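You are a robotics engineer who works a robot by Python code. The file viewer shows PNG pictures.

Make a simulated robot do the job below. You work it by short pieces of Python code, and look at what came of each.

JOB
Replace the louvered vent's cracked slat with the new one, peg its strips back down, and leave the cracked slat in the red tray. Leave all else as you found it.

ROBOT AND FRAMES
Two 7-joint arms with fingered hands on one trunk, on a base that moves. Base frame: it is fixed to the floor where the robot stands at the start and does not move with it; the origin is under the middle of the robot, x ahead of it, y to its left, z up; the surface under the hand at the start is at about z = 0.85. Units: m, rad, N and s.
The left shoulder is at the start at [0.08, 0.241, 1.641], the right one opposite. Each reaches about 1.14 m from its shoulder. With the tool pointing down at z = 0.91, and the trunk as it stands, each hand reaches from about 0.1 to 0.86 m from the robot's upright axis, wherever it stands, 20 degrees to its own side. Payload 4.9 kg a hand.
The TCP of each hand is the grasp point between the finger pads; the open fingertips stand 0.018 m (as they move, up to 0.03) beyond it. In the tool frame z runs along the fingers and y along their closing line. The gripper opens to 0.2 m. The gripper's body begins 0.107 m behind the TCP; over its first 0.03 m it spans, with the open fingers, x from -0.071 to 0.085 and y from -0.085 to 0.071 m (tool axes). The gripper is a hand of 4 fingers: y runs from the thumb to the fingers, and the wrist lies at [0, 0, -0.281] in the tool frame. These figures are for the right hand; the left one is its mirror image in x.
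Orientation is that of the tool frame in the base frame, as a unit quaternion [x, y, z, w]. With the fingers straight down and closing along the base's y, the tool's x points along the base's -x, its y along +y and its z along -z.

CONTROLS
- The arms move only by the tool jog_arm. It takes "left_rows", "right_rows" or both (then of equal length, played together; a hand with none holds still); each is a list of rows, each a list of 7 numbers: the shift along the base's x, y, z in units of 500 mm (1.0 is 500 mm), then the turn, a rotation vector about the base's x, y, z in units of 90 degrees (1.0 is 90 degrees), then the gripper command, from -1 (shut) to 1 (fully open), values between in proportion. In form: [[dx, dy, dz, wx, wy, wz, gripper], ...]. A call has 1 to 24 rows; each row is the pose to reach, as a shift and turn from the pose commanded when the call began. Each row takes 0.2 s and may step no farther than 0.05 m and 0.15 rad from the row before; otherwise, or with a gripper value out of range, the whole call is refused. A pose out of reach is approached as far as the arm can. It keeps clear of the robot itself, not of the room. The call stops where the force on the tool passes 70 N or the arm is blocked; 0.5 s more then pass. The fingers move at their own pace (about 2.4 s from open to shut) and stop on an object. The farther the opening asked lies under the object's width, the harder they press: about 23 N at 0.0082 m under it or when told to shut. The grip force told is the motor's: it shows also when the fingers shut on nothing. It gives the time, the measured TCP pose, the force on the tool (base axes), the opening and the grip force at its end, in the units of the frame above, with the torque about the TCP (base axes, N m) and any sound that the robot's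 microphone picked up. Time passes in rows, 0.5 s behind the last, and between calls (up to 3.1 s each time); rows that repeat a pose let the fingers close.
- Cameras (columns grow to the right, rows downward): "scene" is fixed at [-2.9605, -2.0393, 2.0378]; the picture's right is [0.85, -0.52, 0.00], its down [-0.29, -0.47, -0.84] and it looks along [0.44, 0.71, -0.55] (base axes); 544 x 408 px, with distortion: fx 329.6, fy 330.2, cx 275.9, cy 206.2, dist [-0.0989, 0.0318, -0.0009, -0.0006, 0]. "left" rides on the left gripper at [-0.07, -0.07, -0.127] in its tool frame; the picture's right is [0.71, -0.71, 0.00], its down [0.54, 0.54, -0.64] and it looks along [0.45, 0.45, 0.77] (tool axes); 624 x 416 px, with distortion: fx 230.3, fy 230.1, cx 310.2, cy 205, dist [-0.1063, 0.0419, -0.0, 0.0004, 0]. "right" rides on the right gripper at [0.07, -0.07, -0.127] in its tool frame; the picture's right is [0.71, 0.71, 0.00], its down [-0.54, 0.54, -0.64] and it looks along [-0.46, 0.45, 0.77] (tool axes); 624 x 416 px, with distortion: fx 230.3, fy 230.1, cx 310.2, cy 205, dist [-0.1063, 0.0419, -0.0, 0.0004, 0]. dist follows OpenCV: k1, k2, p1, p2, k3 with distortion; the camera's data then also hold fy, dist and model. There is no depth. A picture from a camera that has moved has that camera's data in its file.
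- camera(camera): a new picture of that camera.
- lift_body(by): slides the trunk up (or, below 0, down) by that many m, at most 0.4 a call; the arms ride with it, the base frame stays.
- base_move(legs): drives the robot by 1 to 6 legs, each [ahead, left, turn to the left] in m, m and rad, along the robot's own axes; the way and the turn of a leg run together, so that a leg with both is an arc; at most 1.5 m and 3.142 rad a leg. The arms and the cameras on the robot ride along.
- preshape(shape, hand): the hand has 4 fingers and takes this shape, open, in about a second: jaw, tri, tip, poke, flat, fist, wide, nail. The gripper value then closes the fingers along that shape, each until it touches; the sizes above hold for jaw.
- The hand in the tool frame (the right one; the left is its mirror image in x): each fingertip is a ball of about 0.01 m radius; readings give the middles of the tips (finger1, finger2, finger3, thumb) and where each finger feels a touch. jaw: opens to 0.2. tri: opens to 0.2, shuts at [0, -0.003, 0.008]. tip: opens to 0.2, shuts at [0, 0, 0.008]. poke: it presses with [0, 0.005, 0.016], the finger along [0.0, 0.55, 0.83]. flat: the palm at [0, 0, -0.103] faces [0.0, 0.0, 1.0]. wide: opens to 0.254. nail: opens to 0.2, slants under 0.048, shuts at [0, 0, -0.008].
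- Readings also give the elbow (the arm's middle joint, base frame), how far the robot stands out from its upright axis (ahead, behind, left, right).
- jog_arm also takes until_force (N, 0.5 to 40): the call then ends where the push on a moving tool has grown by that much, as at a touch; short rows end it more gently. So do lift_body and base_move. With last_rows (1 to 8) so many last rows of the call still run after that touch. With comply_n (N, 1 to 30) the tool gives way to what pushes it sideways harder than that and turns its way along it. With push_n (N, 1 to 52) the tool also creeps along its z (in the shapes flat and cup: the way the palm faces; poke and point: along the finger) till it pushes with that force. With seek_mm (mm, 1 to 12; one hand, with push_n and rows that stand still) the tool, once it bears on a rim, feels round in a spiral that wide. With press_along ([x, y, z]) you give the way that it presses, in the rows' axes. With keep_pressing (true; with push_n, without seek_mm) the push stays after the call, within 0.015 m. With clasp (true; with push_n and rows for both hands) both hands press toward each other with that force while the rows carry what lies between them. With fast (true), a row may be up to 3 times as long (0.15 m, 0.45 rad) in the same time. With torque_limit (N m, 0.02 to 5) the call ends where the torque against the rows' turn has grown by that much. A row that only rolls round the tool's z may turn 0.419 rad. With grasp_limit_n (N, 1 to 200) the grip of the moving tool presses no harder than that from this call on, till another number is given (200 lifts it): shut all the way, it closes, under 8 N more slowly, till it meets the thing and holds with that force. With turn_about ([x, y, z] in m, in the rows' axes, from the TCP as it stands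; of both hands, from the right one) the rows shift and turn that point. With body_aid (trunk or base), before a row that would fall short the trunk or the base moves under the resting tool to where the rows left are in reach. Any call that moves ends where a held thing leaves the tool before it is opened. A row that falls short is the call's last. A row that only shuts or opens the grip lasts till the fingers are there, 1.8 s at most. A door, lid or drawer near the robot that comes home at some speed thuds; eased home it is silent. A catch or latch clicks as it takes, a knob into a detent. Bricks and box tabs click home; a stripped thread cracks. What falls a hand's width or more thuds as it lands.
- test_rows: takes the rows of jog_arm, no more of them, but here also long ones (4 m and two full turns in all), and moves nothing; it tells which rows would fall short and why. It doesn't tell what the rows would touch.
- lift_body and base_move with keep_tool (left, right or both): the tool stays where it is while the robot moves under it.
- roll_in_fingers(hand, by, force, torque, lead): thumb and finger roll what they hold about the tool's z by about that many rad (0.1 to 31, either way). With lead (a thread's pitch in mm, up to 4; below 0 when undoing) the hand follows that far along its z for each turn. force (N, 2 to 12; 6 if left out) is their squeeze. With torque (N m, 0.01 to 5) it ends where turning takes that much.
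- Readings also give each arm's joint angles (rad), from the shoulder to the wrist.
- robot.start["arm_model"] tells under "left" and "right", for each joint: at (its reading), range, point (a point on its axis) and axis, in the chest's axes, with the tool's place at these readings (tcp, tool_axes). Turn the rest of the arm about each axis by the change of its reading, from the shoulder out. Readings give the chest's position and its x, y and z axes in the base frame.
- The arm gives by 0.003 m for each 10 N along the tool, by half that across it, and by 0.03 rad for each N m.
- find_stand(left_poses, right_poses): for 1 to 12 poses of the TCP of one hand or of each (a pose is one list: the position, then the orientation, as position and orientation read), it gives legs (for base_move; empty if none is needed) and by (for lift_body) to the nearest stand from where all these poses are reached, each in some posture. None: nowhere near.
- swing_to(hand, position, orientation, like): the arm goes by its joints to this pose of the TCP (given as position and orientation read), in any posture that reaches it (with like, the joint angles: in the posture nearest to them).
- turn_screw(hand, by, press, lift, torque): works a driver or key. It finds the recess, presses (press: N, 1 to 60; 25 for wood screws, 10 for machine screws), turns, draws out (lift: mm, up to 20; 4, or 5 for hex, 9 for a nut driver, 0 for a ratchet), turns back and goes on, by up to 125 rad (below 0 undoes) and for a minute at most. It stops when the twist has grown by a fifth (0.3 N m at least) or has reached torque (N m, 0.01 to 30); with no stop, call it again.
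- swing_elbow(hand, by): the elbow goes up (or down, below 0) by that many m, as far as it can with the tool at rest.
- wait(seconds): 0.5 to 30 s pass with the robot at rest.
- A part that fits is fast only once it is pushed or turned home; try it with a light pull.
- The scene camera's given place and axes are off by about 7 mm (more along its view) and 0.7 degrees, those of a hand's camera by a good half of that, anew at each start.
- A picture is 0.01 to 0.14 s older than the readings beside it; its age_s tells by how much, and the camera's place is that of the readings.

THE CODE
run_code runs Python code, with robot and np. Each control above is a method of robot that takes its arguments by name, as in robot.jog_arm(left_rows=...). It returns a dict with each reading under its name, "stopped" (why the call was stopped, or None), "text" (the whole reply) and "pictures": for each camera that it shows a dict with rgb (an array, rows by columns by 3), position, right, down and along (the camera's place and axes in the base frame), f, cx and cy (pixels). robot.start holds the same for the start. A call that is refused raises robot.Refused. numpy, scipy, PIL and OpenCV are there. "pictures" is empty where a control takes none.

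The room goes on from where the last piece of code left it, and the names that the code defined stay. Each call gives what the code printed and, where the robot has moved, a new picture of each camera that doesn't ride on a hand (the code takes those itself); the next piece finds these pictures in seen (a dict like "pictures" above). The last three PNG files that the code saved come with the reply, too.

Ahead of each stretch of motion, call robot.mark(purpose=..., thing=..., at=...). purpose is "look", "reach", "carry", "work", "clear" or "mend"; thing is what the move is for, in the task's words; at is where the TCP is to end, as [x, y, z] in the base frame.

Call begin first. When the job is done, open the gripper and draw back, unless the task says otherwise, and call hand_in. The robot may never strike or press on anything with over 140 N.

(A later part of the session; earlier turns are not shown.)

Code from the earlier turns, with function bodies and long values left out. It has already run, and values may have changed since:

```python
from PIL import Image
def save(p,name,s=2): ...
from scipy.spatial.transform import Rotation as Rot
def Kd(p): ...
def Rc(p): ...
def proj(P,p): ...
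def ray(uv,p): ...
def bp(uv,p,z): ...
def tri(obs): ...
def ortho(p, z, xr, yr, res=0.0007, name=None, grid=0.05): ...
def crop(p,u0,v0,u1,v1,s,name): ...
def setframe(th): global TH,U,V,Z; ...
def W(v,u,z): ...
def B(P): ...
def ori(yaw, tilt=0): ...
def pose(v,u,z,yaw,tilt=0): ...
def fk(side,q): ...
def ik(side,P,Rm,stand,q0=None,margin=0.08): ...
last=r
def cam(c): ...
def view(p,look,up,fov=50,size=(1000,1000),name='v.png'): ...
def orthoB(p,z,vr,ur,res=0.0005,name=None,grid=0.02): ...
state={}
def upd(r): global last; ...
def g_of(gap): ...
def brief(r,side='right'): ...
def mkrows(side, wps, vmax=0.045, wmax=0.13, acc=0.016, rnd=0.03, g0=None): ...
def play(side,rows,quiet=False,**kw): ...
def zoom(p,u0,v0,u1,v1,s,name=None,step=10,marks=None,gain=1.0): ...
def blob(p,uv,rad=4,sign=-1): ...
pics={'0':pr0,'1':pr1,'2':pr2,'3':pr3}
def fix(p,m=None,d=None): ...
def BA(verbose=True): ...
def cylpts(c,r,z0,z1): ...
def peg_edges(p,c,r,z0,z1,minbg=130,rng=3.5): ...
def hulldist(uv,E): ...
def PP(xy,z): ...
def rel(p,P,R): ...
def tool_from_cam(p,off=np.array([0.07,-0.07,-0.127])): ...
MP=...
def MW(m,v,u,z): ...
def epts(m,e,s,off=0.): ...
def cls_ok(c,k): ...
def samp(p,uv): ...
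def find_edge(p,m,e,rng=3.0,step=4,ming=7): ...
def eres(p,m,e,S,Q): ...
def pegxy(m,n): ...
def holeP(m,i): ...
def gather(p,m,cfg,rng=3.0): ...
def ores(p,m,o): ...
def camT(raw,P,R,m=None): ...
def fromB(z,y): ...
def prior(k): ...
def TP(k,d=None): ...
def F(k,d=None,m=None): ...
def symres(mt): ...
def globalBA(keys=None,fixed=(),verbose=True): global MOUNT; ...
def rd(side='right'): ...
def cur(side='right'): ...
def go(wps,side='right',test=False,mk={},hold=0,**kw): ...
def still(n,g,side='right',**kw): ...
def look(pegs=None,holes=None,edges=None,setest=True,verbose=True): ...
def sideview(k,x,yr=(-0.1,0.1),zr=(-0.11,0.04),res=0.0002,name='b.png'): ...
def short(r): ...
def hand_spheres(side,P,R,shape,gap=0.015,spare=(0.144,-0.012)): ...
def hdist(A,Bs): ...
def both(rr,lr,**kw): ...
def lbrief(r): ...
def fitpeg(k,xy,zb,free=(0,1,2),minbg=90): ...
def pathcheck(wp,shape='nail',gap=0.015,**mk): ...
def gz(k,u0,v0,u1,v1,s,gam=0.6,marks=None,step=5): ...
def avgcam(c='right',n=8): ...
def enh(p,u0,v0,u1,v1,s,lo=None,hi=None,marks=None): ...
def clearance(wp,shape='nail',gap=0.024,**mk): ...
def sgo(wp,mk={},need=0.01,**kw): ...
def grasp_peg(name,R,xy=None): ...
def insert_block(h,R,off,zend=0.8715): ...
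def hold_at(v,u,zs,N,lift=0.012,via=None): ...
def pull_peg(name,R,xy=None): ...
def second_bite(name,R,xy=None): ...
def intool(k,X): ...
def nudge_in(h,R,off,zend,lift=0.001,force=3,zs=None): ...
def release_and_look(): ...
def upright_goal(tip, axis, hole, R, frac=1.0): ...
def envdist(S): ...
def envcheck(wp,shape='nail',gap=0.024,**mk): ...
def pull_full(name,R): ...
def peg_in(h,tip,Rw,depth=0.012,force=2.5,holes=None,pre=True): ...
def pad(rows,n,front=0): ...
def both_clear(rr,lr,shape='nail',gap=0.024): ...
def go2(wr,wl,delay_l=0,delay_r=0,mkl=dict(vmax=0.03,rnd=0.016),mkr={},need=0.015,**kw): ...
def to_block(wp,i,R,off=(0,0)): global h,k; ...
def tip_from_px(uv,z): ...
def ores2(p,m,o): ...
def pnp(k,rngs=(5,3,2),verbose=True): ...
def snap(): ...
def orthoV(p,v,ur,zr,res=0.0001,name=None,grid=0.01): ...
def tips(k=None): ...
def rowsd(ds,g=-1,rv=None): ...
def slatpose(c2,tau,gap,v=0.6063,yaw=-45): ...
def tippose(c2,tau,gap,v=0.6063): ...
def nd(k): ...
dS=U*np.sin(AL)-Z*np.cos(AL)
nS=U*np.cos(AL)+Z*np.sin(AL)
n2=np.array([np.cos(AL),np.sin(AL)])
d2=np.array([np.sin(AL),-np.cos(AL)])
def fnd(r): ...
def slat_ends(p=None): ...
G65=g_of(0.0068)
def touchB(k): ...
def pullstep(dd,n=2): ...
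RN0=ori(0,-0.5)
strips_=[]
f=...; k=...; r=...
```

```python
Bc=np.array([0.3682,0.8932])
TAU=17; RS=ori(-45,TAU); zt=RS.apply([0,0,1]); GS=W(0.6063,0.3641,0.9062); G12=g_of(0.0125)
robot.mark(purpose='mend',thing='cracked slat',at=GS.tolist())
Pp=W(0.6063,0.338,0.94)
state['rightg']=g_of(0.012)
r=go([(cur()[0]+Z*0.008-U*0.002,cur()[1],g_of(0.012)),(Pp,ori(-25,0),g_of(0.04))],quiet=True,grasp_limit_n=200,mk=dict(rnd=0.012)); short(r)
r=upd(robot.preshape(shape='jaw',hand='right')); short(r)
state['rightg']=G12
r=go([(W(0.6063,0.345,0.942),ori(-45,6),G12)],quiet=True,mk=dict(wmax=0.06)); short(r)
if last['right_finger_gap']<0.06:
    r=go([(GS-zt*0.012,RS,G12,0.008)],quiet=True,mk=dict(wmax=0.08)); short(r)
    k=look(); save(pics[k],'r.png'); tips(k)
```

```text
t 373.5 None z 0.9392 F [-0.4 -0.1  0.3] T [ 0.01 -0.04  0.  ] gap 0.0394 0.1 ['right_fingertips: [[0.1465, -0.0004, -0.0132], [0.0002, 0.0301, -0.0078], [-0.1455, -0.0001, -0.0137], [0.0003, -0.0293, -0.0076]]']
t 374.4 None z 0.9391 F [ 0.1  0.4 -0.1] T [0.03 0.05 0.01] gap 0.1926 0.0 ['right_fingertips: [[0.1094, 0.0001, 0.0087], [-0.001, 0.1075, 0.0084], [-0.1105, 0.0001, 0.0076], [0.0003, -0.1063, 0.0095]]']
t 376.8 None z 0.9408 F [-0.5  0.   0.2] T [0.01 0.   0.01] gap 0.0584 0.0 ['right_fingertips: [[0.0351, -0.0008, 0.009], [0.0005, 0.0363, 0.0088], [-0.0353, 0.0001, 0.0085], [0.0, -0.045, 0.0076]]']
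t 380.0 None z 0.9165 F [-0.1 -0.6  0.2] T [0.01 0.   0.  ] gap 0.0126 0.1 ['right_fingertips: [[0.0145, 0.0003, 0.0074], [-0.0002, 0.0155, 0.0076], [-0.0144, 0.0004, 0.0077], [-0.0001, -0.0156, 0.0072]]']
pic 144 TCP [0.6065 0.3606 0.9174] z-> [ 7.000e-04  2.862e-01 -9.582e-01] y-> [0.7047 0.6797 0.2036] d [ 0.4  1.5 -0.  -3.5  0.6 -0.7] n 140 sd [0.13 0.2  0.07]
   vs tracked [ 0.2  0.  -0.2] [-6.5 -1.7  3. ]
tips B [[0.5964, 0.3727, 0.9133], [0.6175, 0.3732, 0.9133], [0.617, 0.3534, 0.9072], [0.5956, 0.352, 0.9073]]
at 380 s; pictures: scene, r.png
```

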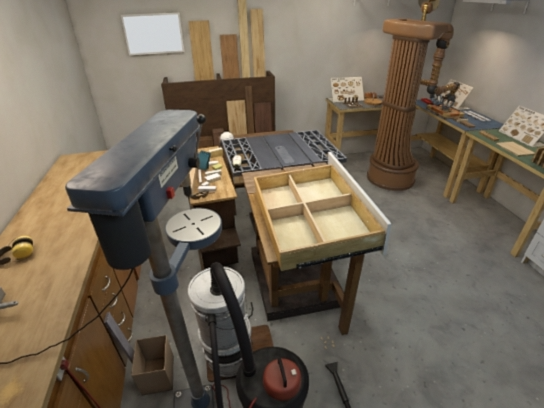

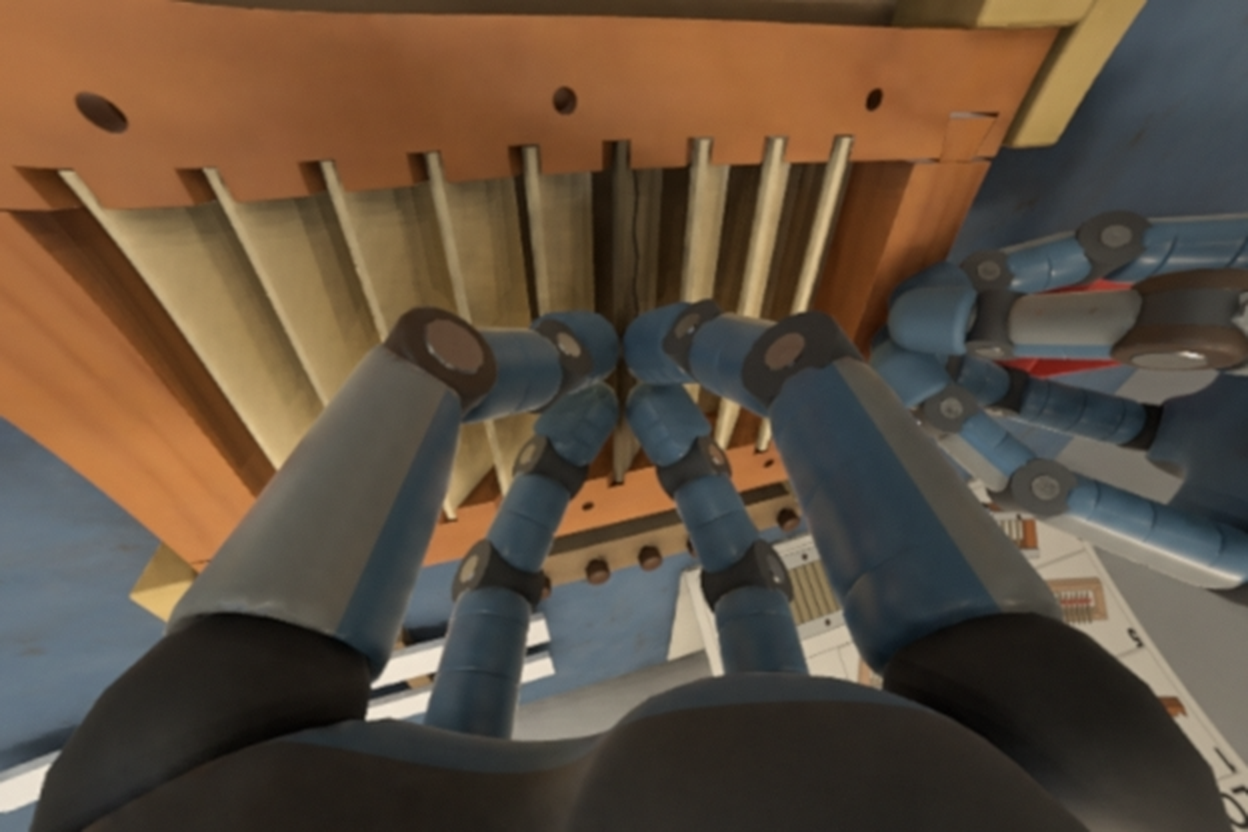

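```python
r=go([(GS,RS,G12,0.003)],quiet=True); short(r); k=look(); tips(k); touchB(k); fnd(r)
robot.mark(purpose='work',thing='cracked slat',at=(cur()[0]-dS*0.03).tolist())
r=still(3,-1,quiet=True,grasp_limit_n=15); short(r); k=look(); tips(k); touchB(k); fnd(r); save(pics[k],'r.png')
```

```text
t 381.3 None z 0.9066 F [-1.   1.5  1. ] T [-0.03  0.03 -0.03] gap 0.0126 0.1 ['right_fingertips: [[0.0145, 0.0003, 0.0074], [-0.0002, 0.0155, 0.0076], [-0.0144, 0.0004, 0.0077], [0.0003, -0.0142, 0.0085]]', 'right_touch: [-, -, [-0.0272, -0.005, 0.0085], [-0.0067, -0.0236, 0.0112]]']
pic 145 TCP [0.6066 0.3636 0.9068] z-> [ 0.0045  0.2942 -0.9557] y-> [0.7105 0.6716 0.2101] d [-0.3  1.2 -0.2 -3.8 -1.  -2.1] n 136 sd [0.13 0.19 0.06]
   vs tracked [ 0.3 -0.5  0.6] [ 1.9 -2.9 -5.9]
tips B [[0.5966, 0.3759, 0.9028], [0.6178, 0.3761, 0.9028], [0.617, 0.3564, 0.8966], [0.5963, 0.3568, 0.8958]]
touch B [None, None, [0.6222, 0.3443, 0.8921], [0.5946, 0.3465, 0.8898]]
   Fn,Fd 1.8 0.2
t 382.4 None z 0.907 F [-0.3  0.6  1.9] T [-0.03 -0.04  0.  ] gap 0.0027 0.0 ['right_fingertips: [[0.0121, 0.0006, 0.008], [0.0001, 0.0121, 0.0078], [-0.0109, 0.0, 0.0093], [0.0005, -0.0108, 0.0084]]']
pic 146 TCP [0.6066 0.3634 0.9072] z-> [ 0.0049  0.2954 -0.9554] y-> [0.7106 0.6712 0.2111] d [-0.3  1.2 -0.2 -4.  -0.9 -2. ] n 140 sd [0.13 0.2  0.06]
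   vs tracked [ 0.  -0.2  0.4] [ 1.2 -0.3 -0.2]
tips B [[0.5986, 0.3744, 0.9022], [0.6152, 0.3739, 0.9024], [0.6143, 0.3588, 0.8961], [0.5986, 0.359, 0.897]]
touch B []
   Fn,Fd 1.7 -1.1
at 382 s; pictures: scene, r.png
```

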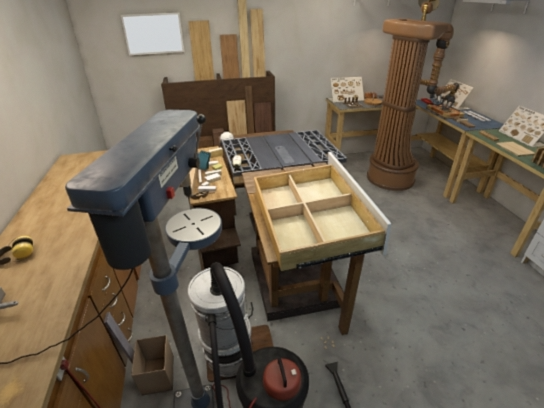

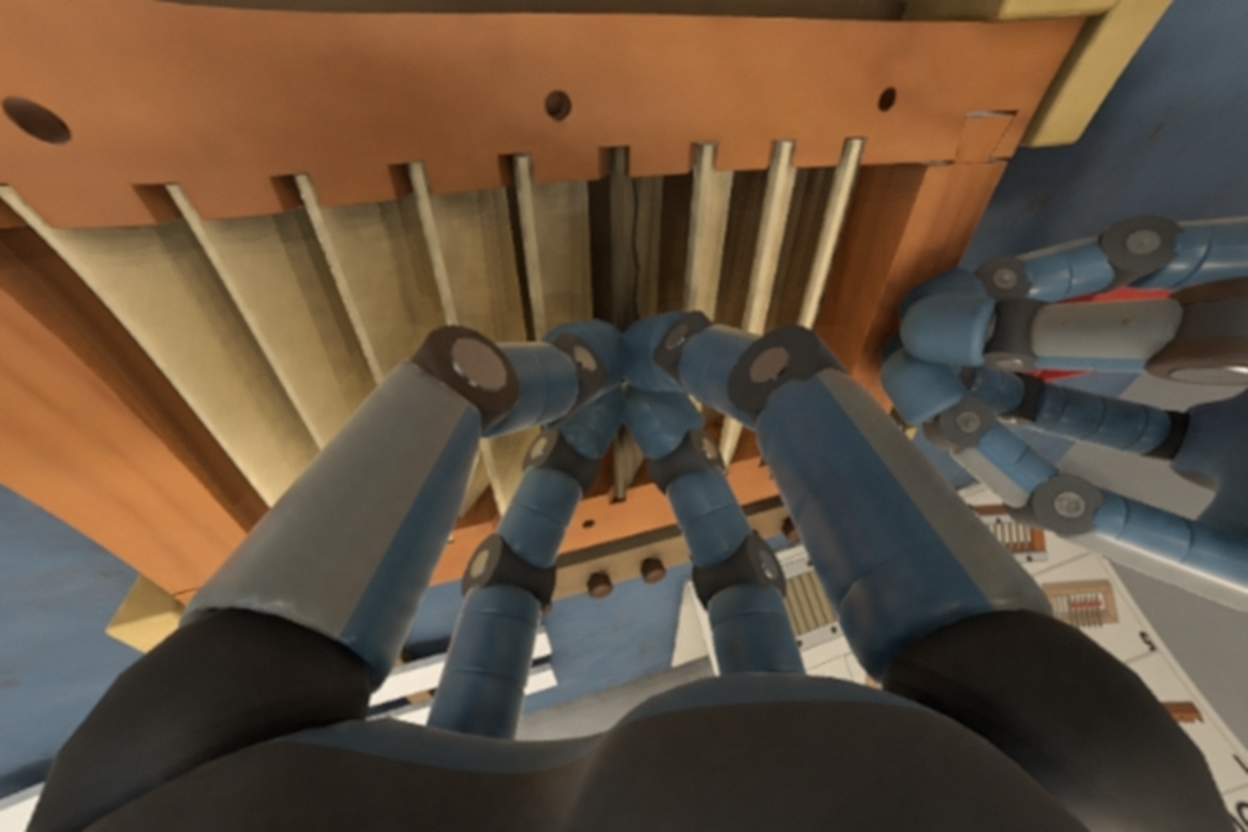

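```python
tw=-zt*np.radians(10)
r=play('right',rowsd([nS*0.0002,nS*0.0004,nS*0.0004,nS*0.0004],rv=[tw*0.5,tw,tw,tw]),quiet=True); short(r); k=look(); tips(k); touchB(k); fnd(r)
def pullstep(dd,n=2,rv=np.zeros(3),g=-1):
    r=play('right',rowsd([dd*(i+1)/n for i in range(n)]+[dd]*2,rv=[rv*(i+1)/n for i in range(n)]+[rv]*2,g=g),quiet=True)
    k=look(verbose=False); pl=cam('left'); strips_.append(zoom(pl,220,0,410,90,4))
    f=np.array(r.get('right_mean force',r['right_ft_force'])); P=B(TP(k)[0])[1:]-Bc; T=np.array(r['right_ft_torque'])
    print(r['stopped'],'gap',r['right_finger_gap'],r['right_finger_force'],'TCP n,d',(P@n2*1000).round(1),(P@d2*1000).round(1),'Fn,Fd,Fv',round(f@nS,1),round(f@dS,1),round(f@V,1),'Tz',round(T@zt,2),'tips',r['right_fingertips'],r.get('right_touch'))
    return r,k,f
strips_=[]
r,k,f=pullstep(-dS*0.002)
corr=np.clip((f@nS)*0.3,-0.5,0.5)*1e-3
r,k,f=pullstep(-dS*0.003+nS*corr)
Image.fromarray(np.vstack(strips_)).save('l.png'); save(pics[k],'r.png')
```

```text
t 383.7 None z 0.9068 F [-0.1 -0.1  3.2] T [ 0.03  0.06 -0.11] gap 0.0025 12.5 ['right_fingertips: [[0.0117, 0.0011, 0.0078], [-0.0013, 0.0085, 0.007], [-0.0125, -0.0005, 0.0095], [-0.0004, -0.0104, 0.008]]', 'right_touch: [[0.0091, 0.0001, 0.0147], -, [-0.0095, 0.0012, 0.0147], -]']
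pic 147 TCP [0.6066 0.3641 0.9075] z-> [-0.0014  0.2942 -0.9558] y-> [0.5822 0.7773 0.2384] d [-0.3  1.5  0.5 -3.   0.7 -2.3] n 132 sd [0.14 0.17 0.06]
   vs tracked [-0.   0.7  0.2] [ -1.6 -43.8 163.3]
tips B [[0.5977, 0.3738, 0.9023], [0.6126, 0.3721, 0.9026], [0.6165, 0.3596, 0.8961], [0.6009, 0.3582, 0.8973]]
touch B [[0.5992, 0.3736, 0.895], None, [0.615, 0.3641, 0.8921], None]
   Fn,Fd 1.9 -2.5
None gap 0.0028 15.3 TCP n,d 6.5 -14.8 Fn,Fd,Fv -0.0 1.0 1.7 Tz 0.14 tips [[0.0117, 0.0011, 0.0078], [-0.0013, 0.0085, 0.007], [-0.0135, -0.002, 0.0088], [-0.0001, -0.0089, 0.0067]] [None, None, [-0.009, 0.0008, 0.0147], None]
None gap 0.0032 15.0 TCP n,d 6.2 -18.3 Fn,Fd,Fv 1.7 1.0 2.4 Tz 0.16 tips [[0.0118, 0.0019, 0.0077], [-0.0013, 0.0085, 0.007], [-0.0135, -0.002, 0.0088], [-0.0001, -0.0089, 0.0067]] [None, None, [-0.0091, 0.0006, 0.0146], None]
at 386 s; pictures: scene, l.png, r.png
```

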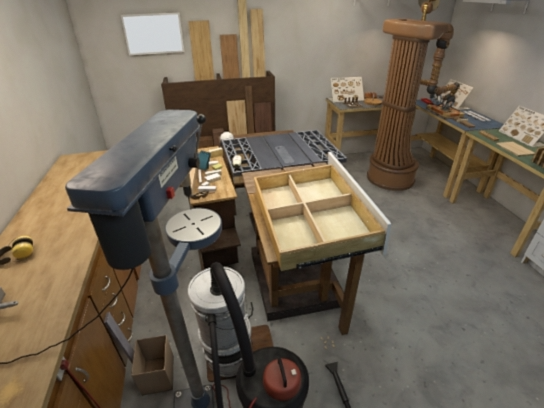

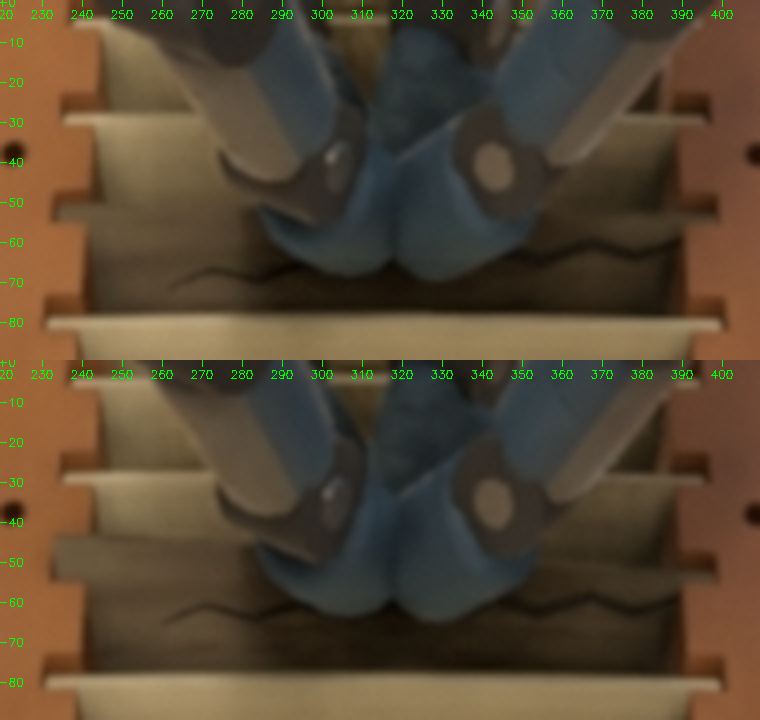

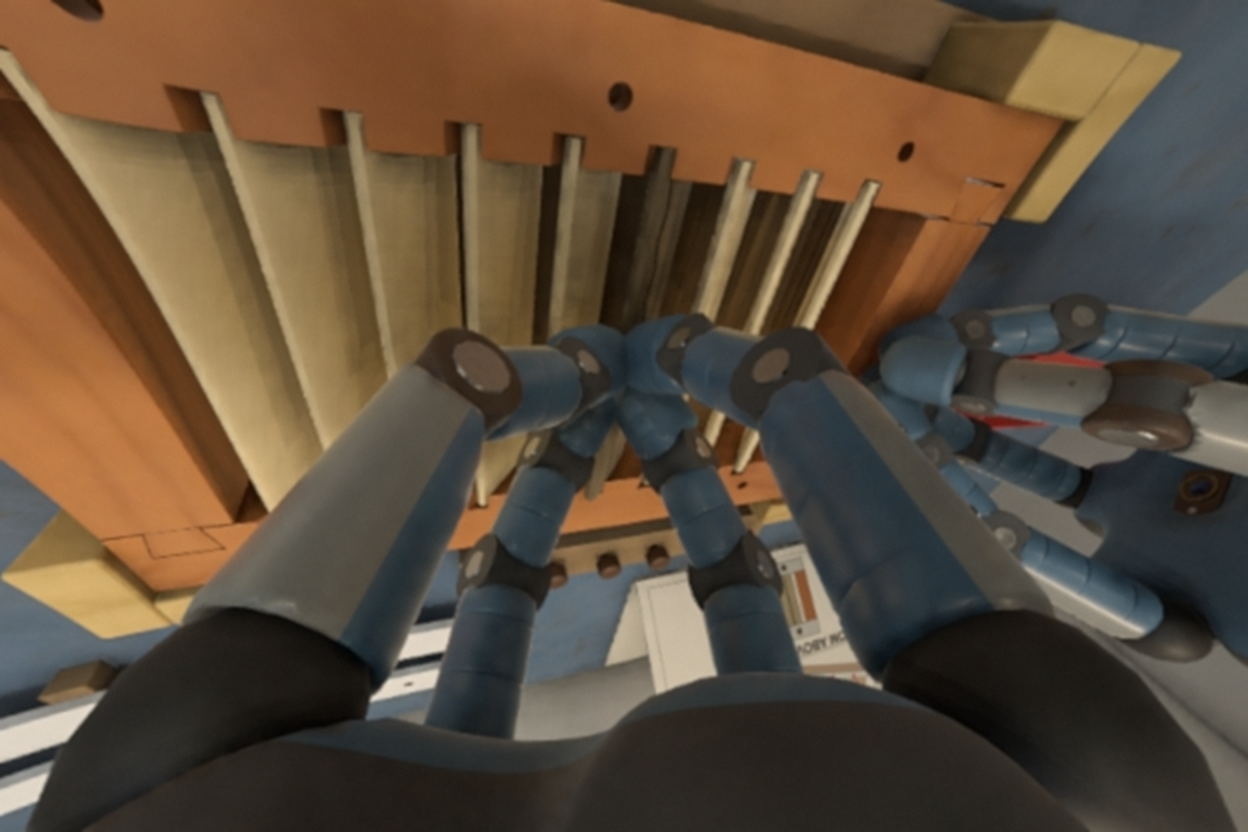

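```python
def pullstep(dd,n=2,rv=np.zeros(3),g=-1):
    a=cur()[1].apply([0,0,0.019]); ts=[(i+1)/n for i in range(n)]+[1,1]
    r=play('right',rowsd([dd*t+a-Rot.from_rotvec(rv*t).apply(a) for t in ts],rv=[rv*t for t in ts],g=g),quiet=True)
    k=look(verbose=False); pl=cam('left'); strips_.append(zoom(pl,220,0,410,90,4))
    f=np.array(r.get('right_mean force',r['right_ft_force'])); P=B(TP(k)[0]+TP(k)[1].apply([0,0,0.019]))[1:]-Bc; T=np.array(r['right_ft_torque'])
    print(r['stopped'],'gap',r['right_finger_gap'],r['right_finger_force'],'nail n,d',(P@n2*1000).round(1),(P@d2*1000).round(1),'Fn,Fd,Fv',round(f@nS,1),round(f@dS,1),round(f@V,1),'Tz',round(T@zt,2),'tips',r['right_fingertips'],r.get('right_touch'))
    return r,k,f
strips_=[]
r,k,f=pullstep(-dS*0.002+nS*0.0003+V*0.0005,rv=nS*np.radians(3),n=3)
corr=np.clip((f@nS)*0.3,-0.5,0.5)*1e-3; cv=np.clip((f@V)*0.25,-0.5,0.5)*1e-3
r,k,f=pullstep(-dS*0.004+nS*corr+V*cv)
Image.fromarray(np.vstack(strips_)).save('l.png'); save(pics[k],'r.png')
```

```text
stopped in row 4 (right hand): the held thing left the tool; the commanded pose is now the measured one gap 0.0032 15.0 nail n,d -1.0 -1.5 Fn,Fd,Fv -0.4 -0.1 0.5 Tz 0.12 tips [[0.0111, 0.0009, 0.0072], [-0.0013, 0.0085, 0.007], [-0.0135, -0.002, 0.0088], [-0.0001, -0.0089, 0.0067]] [None, None, [-0.0092, 0.0001, 0.0143], None]
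None gap 0.0032 14.8 nail n,d -0.9 -5.0 Fn,Fd,Fv 1.3 0.5 -0.6 Tz 0.13 tips [[0.0111, 0.0009, 0.0072], [-0.0013, 0.0085, 0.007], [-0.0113, -0.0019, 0.0086], [-0.0001, -0.0089, 0.0067]] [None, None, [-0.0086, -0.0001, 0.014], None]
at 388 s; pictures: scene, l.png, r.png
```

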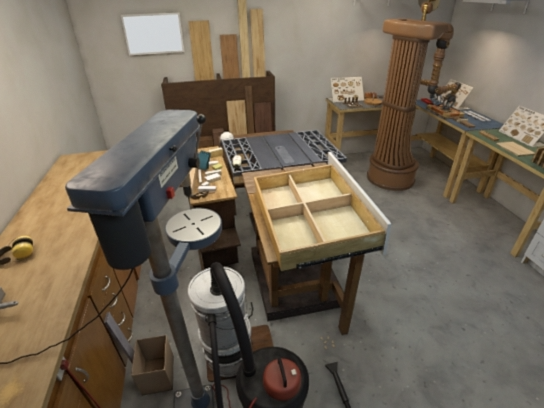

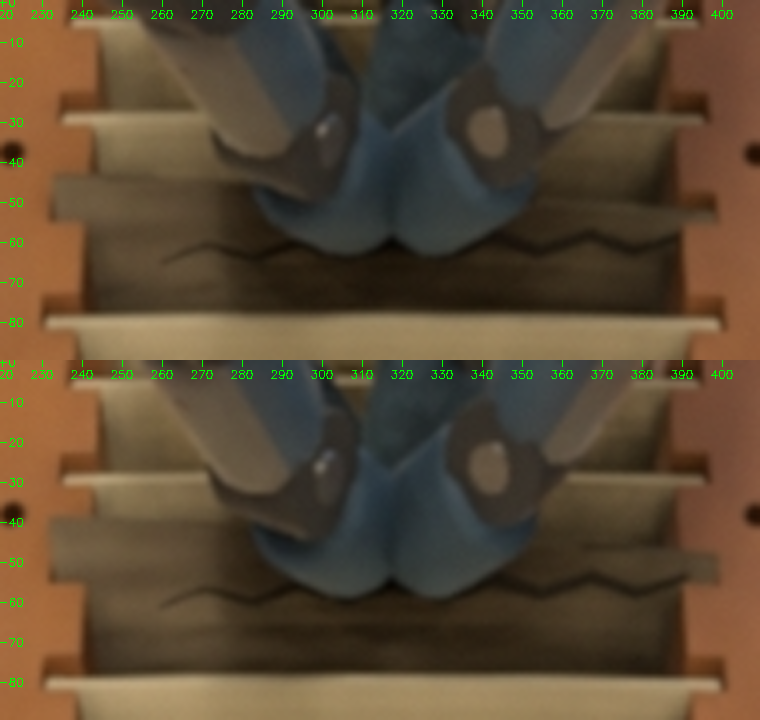

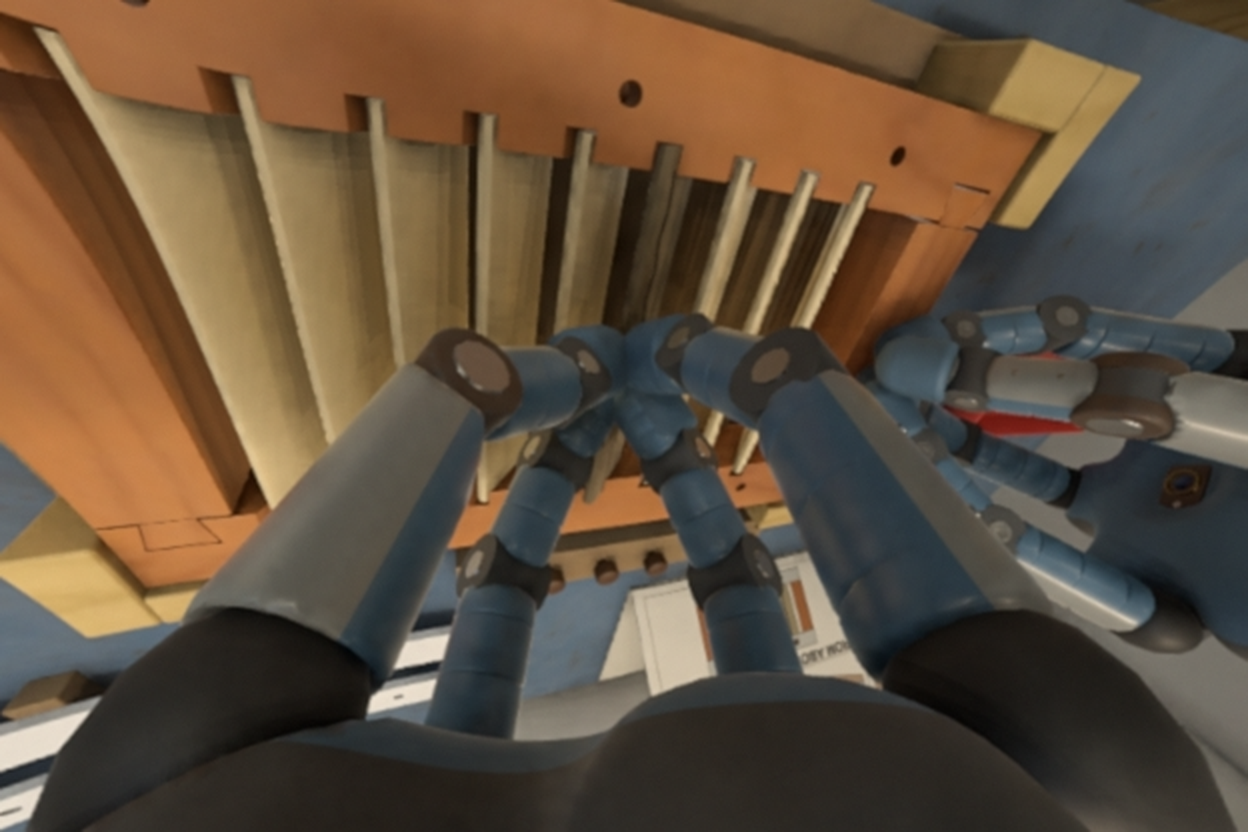

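```python
strips_=[]
for i in range(3):
    corr=np.clip((f@nS)*0.3,-0.5,0.5)*1e-3; cv=np.clip((f@V)*0.25,-0.5,0.5)*1e-3
    r,k,f=pullstep(-dS*0.004+nS*corr+V*cv,rv=nS*np.radians(1.0))
    if np.array(r['right_ft_torque'])@zt<0.05: break
Image.fromarray(np.vstack(strips_)).save('l.png'); save(pics[k],'r.png')
```

```text
None gap 0.0032 15.2 nail n,d -0.9 -9.9 Fn,Fd,Fv 1.0 0.8 0.0 Tz 0.11 tips [[0.0111, 0.0009, 0.0072], [-0.0013, 0.0085, 0.007], [-0.0113, -0.0019, 0.0086], [-0.0001, -0.0089, 0.0067]] [None, None, [-0.0085, -0.0003, 0.0138], None]
None gap 0.0032 14.8 nail n,d -0.9 -13.5 Fn,Fd,Fv 0.3 0.7 -0.6 Tz 0.06 tips [[0.0111, 0.0009, 0.0072], [-0.0013, 0.0085, 0.007], [-0.0131, -0.0015, 0.0094], [-0.0001, -0.0089, 0.0067]] [None, None, [-0.0089, 0.0, 0.014], None]
None gap 0.0032 15.4 nail n,d -0.5 -16.9 Fn,Fd,Fv -0.3 0.6 0.0 Tz 0.1 tips [[0.0111, 0.0009, 0.0072], [-0.0013, 0.0085, 0.007], [-0.0131, -0.0015, 0.0094], [-0.0001, -0.0089, 0.0067]] [None, None, [-0.0087, 0.0006, 0.0147], None]
at 391 s; pictures: scene, l.png, r.png
```

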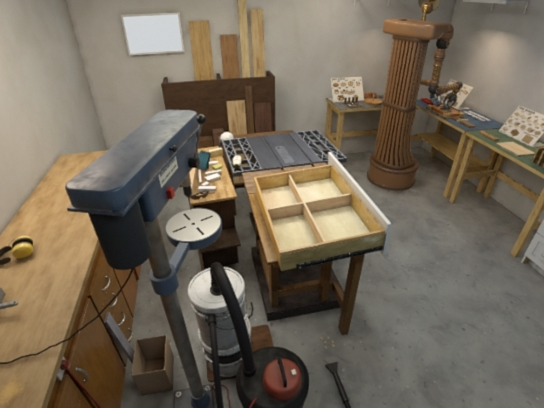

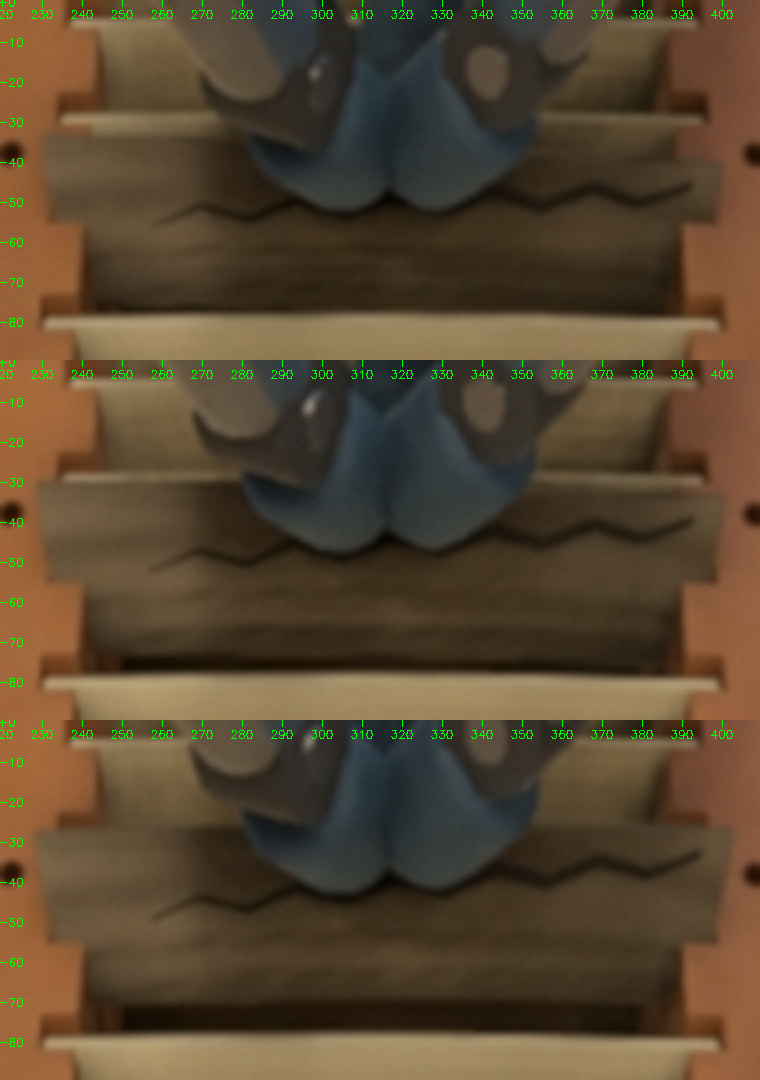

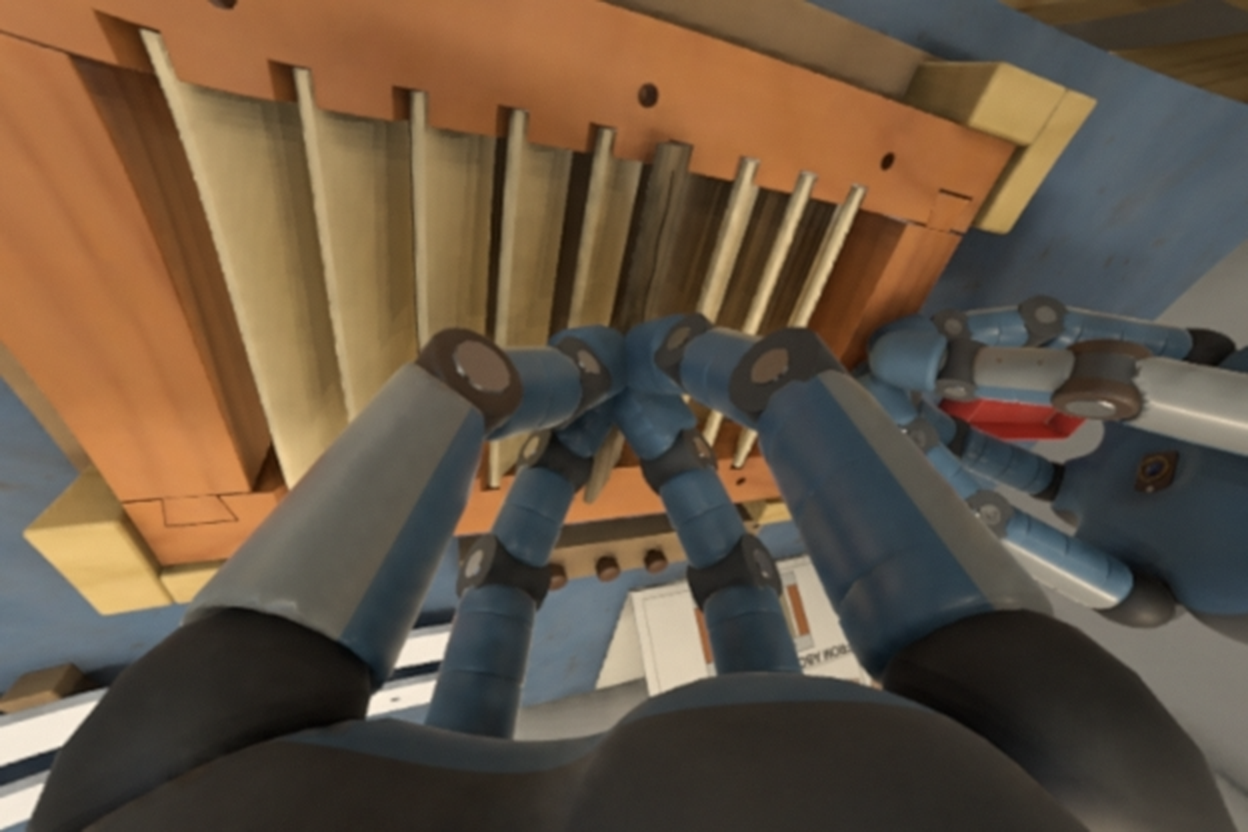

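```python
def camL():
    p=cam('left'); return p
pl=camL()
# calibrate the left camera on the four stile holes and groove corners
pts=np.array([W(*pegxy(MP,n)[:2],0.895) if False else None for n in ()])
X=np.array([PP(pegxy(MP,n),0.895) for n in ('F2','N2','F3','N3')]); print(B(X).round(4), proj(X,pl).round(1))
g=pl['rgb'][...,0].astype(float)
obs=[]
for uv in ((222.5,37.5),(408.5,38.5),(212.5,143),(417,144.5)):
    c,r_=int(uv[0]),int(uv[1]); w=g[r_-7:r_+8,c-7:c+8]; w=np.clip(np.median(w)*0.85-w,0,None); yy,xx=np.mgrid[-7:8,-7:8]
    obs.append((c+(w*xx).sum()/w.sum(),r_+(w*yy).sum()/w.sum()))
obs=np.array(obs); print(obs.round(1))
from scipy.optimize import least_squares
def adj(p,x):
    q=dict(p); Rm=Rot.from_rotvec(x[3:]); q['position']=np.array(p['position'])+x[:3]
    for n in ('right','down','along'): q[n]=Rm.apply(p[n])
    return q
sol=least_squares(lambda x:np.r_[(proj(X,adj(pl,x))-obs).ravel()/0.3,x[:3]/0.003,x[3:]/0.008],np.zeros(6)); print(sol.x.round(4),sol.fun[:8].round(1)); XL=sol.x
plc=adj(pl,XL)
def onplane(uv,p,n0=0.0):
    v=ray(uv,p)[0]; P0=W(0,Bc[0],Bc[1])+nS*n0; t=(P0-p['position'])@nS/(v@nS); Xp=p['position']+v*t; return round(float(Xp@V),4),round(float((Xp-P0)@dS*1000),1)
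for uv in ((255,26.3),(375,26.3),(255,52.5),(255,70.7),(375,70.7),(228.3,27),(402.5,27)): print(uv,onplane(uv,plc))
zoom(pl,215,10,415,90,6,name='l.png',gain=1.6);
```

```text
[[0.6899 0.3499 0.895 ]
 [0.5234 0.3506 0.895 ]
 [0.6903 0.4501 0.895 ]
 [0.5238 0.4508 0.895 ]] [[218.7  41.2]
 [400.8  40.2]
 [209.6 144.1]
 [409.3 143.8]]
[[222.2  37.7]
 [408.   38. ]
 [212.5 143.4]
 [417.3 144.1]]
[ 0.0039 -0.003  -0.0044  0.001   0.0011  0.0035] [-0.6  0.7  0.9  0.1  0.2 -0.4 -0.6 -0.3]
(255, 26.3) (0.6563, -21.8)
(375, 26.3) (0.5575, -21.6)
(255, 52.5) (0.6592, -2.8)
(255, 70.7) (0.6613, 12.0)
(375, 70.7) (0.5518, 12.1)
(228.3, 27) (0.6786, -21.9)
(402.5, 27) (0.5346, -21.5)
at 391 s; pictures: l.png
```

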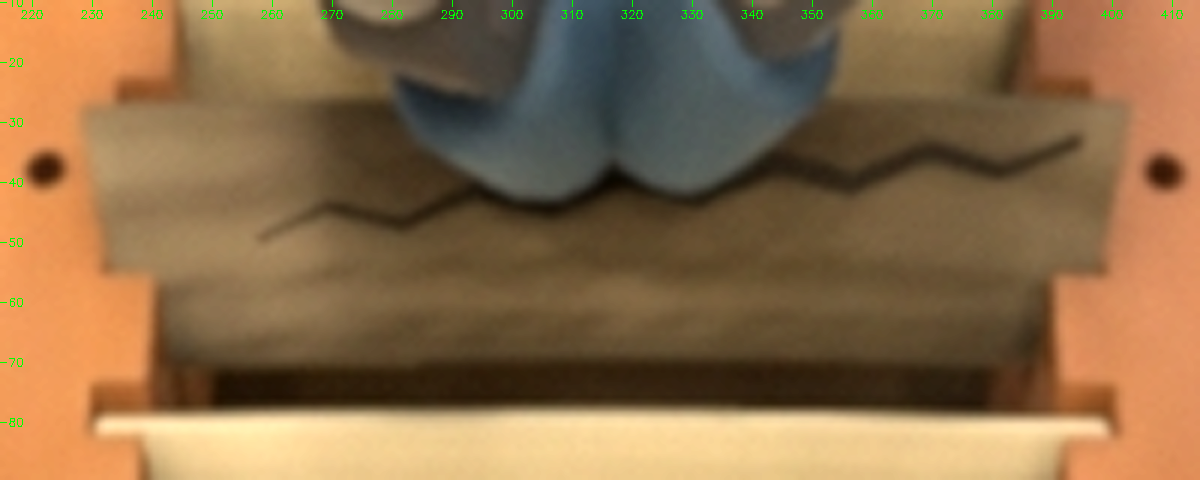

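```python
strips_=[]
zt2=cur()[1].apply([0,0,1])
for i in range(2):
    corr=np.clip((f@nS)*0.3,-0.5,0.5)*1e-3; cv=np.clip((f@V)*0.25,-0.5,0.5)*1e-3
    r,k,f=pullstep(-dS*0.0045+nS*corr+V*cv,rv=dS*np.radians(1.0))
Image.fromarray(np.vstack(strips_)).save('l.png'); save(pics[k],'r.png')
```

```text
None gap 0.0032 15.3 nail n,d -0.5 -21.2 Fn,Fd,Fv -0.7 0.9 1.3 Tz 0.04 tips [[0.0111, 0.0009, 0.0072], [-0.0013, 0.0085, 0.007], [-0.0131, -0.0015, 0.0094], [-0.0001, -0.0089, 0.0067]] [None, None, [-0.0087, 0.0, 0.0143], None]
None gap 0.0032 15.0 nail n,d -2.1 -26.5 Fn,Fd,Fv 0.4 0.3 0.1 Tz 0.01 tips [[0.0109, 0.0011, 0.0074], [-0.0013, 0.0085, 0.007], [-0.0119, -0.0016, 0.0086], [-0.0001, -0.0089, 0.0067]] [None, None, [-0.009, 0.0003, 0.0139], None]
at 394 s; pictures: scene, l.png, r.png
```

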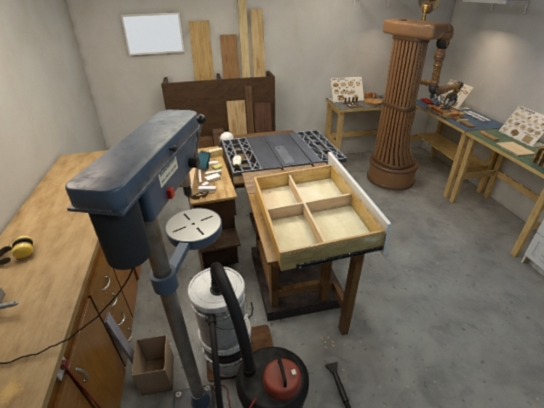

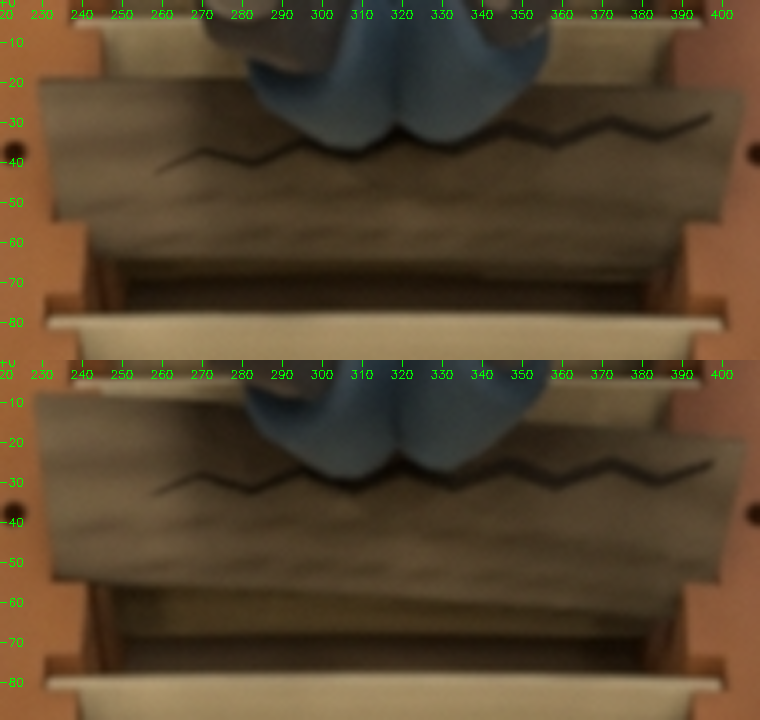

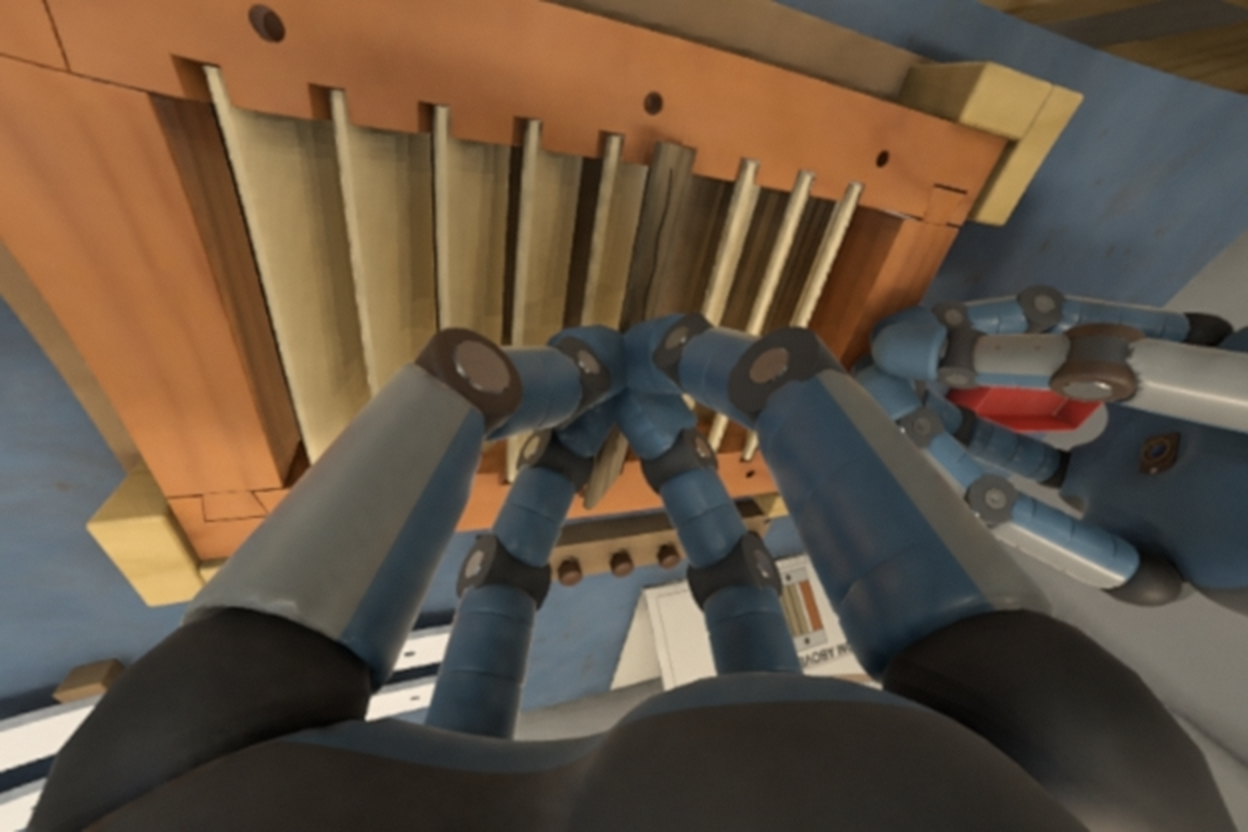

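```python
strips_=[]
r,k,f=pullstep(-dS*0.003+nS*0.0005,rv=nS*np.radians(2.5)+dS*np.radians(1.0),n=3)
r,k,f=pullstep(-dS*0.004+nS*np.clip((f@nS)*0.3,-0.5,0.5)*1e-3,rv=nS*np.radians(1.0))
pl=cam('left'); zoom(pl,200,0,430,100,5,name='l.png',gain=1.4); Image.fromarray(np.vstack(strips_)).save('a.png'); save(pics[k],'r.png')
```

```text
None gap 0.0032 15.2 nail n,d -1.3 -29.4 Fn,Fd,Fv 0.1 0.2 0.3 Tz 0.03 tips [[0.0109, 0.0011, 0.0074], [-0.0013, 0.0085, 0.007], [-0.0119, -0.0016, 0.0086], [-0.0001, -0.0089, 0.0067]] [None, None, [-0.0086, -0.0008, 0.0138], None]
None gap 0.0032 14.4 nail n,d -2.0 -34.3 Fn,Fd,Fv 0.1 0.1 0.5 Tz 0.02 tips [[0.0109, 0.0011, 0.0074], [-0.0013, 0.0085, 0.007], [-0.0119, -0.0016, 0.0086], [-0.0001, -0.0089, 0.0067]] [None, None, [-0.0087, 0.0001, 0.0143], None]
at 396 s; pictures: scene, l.png, a.png, r.png
```

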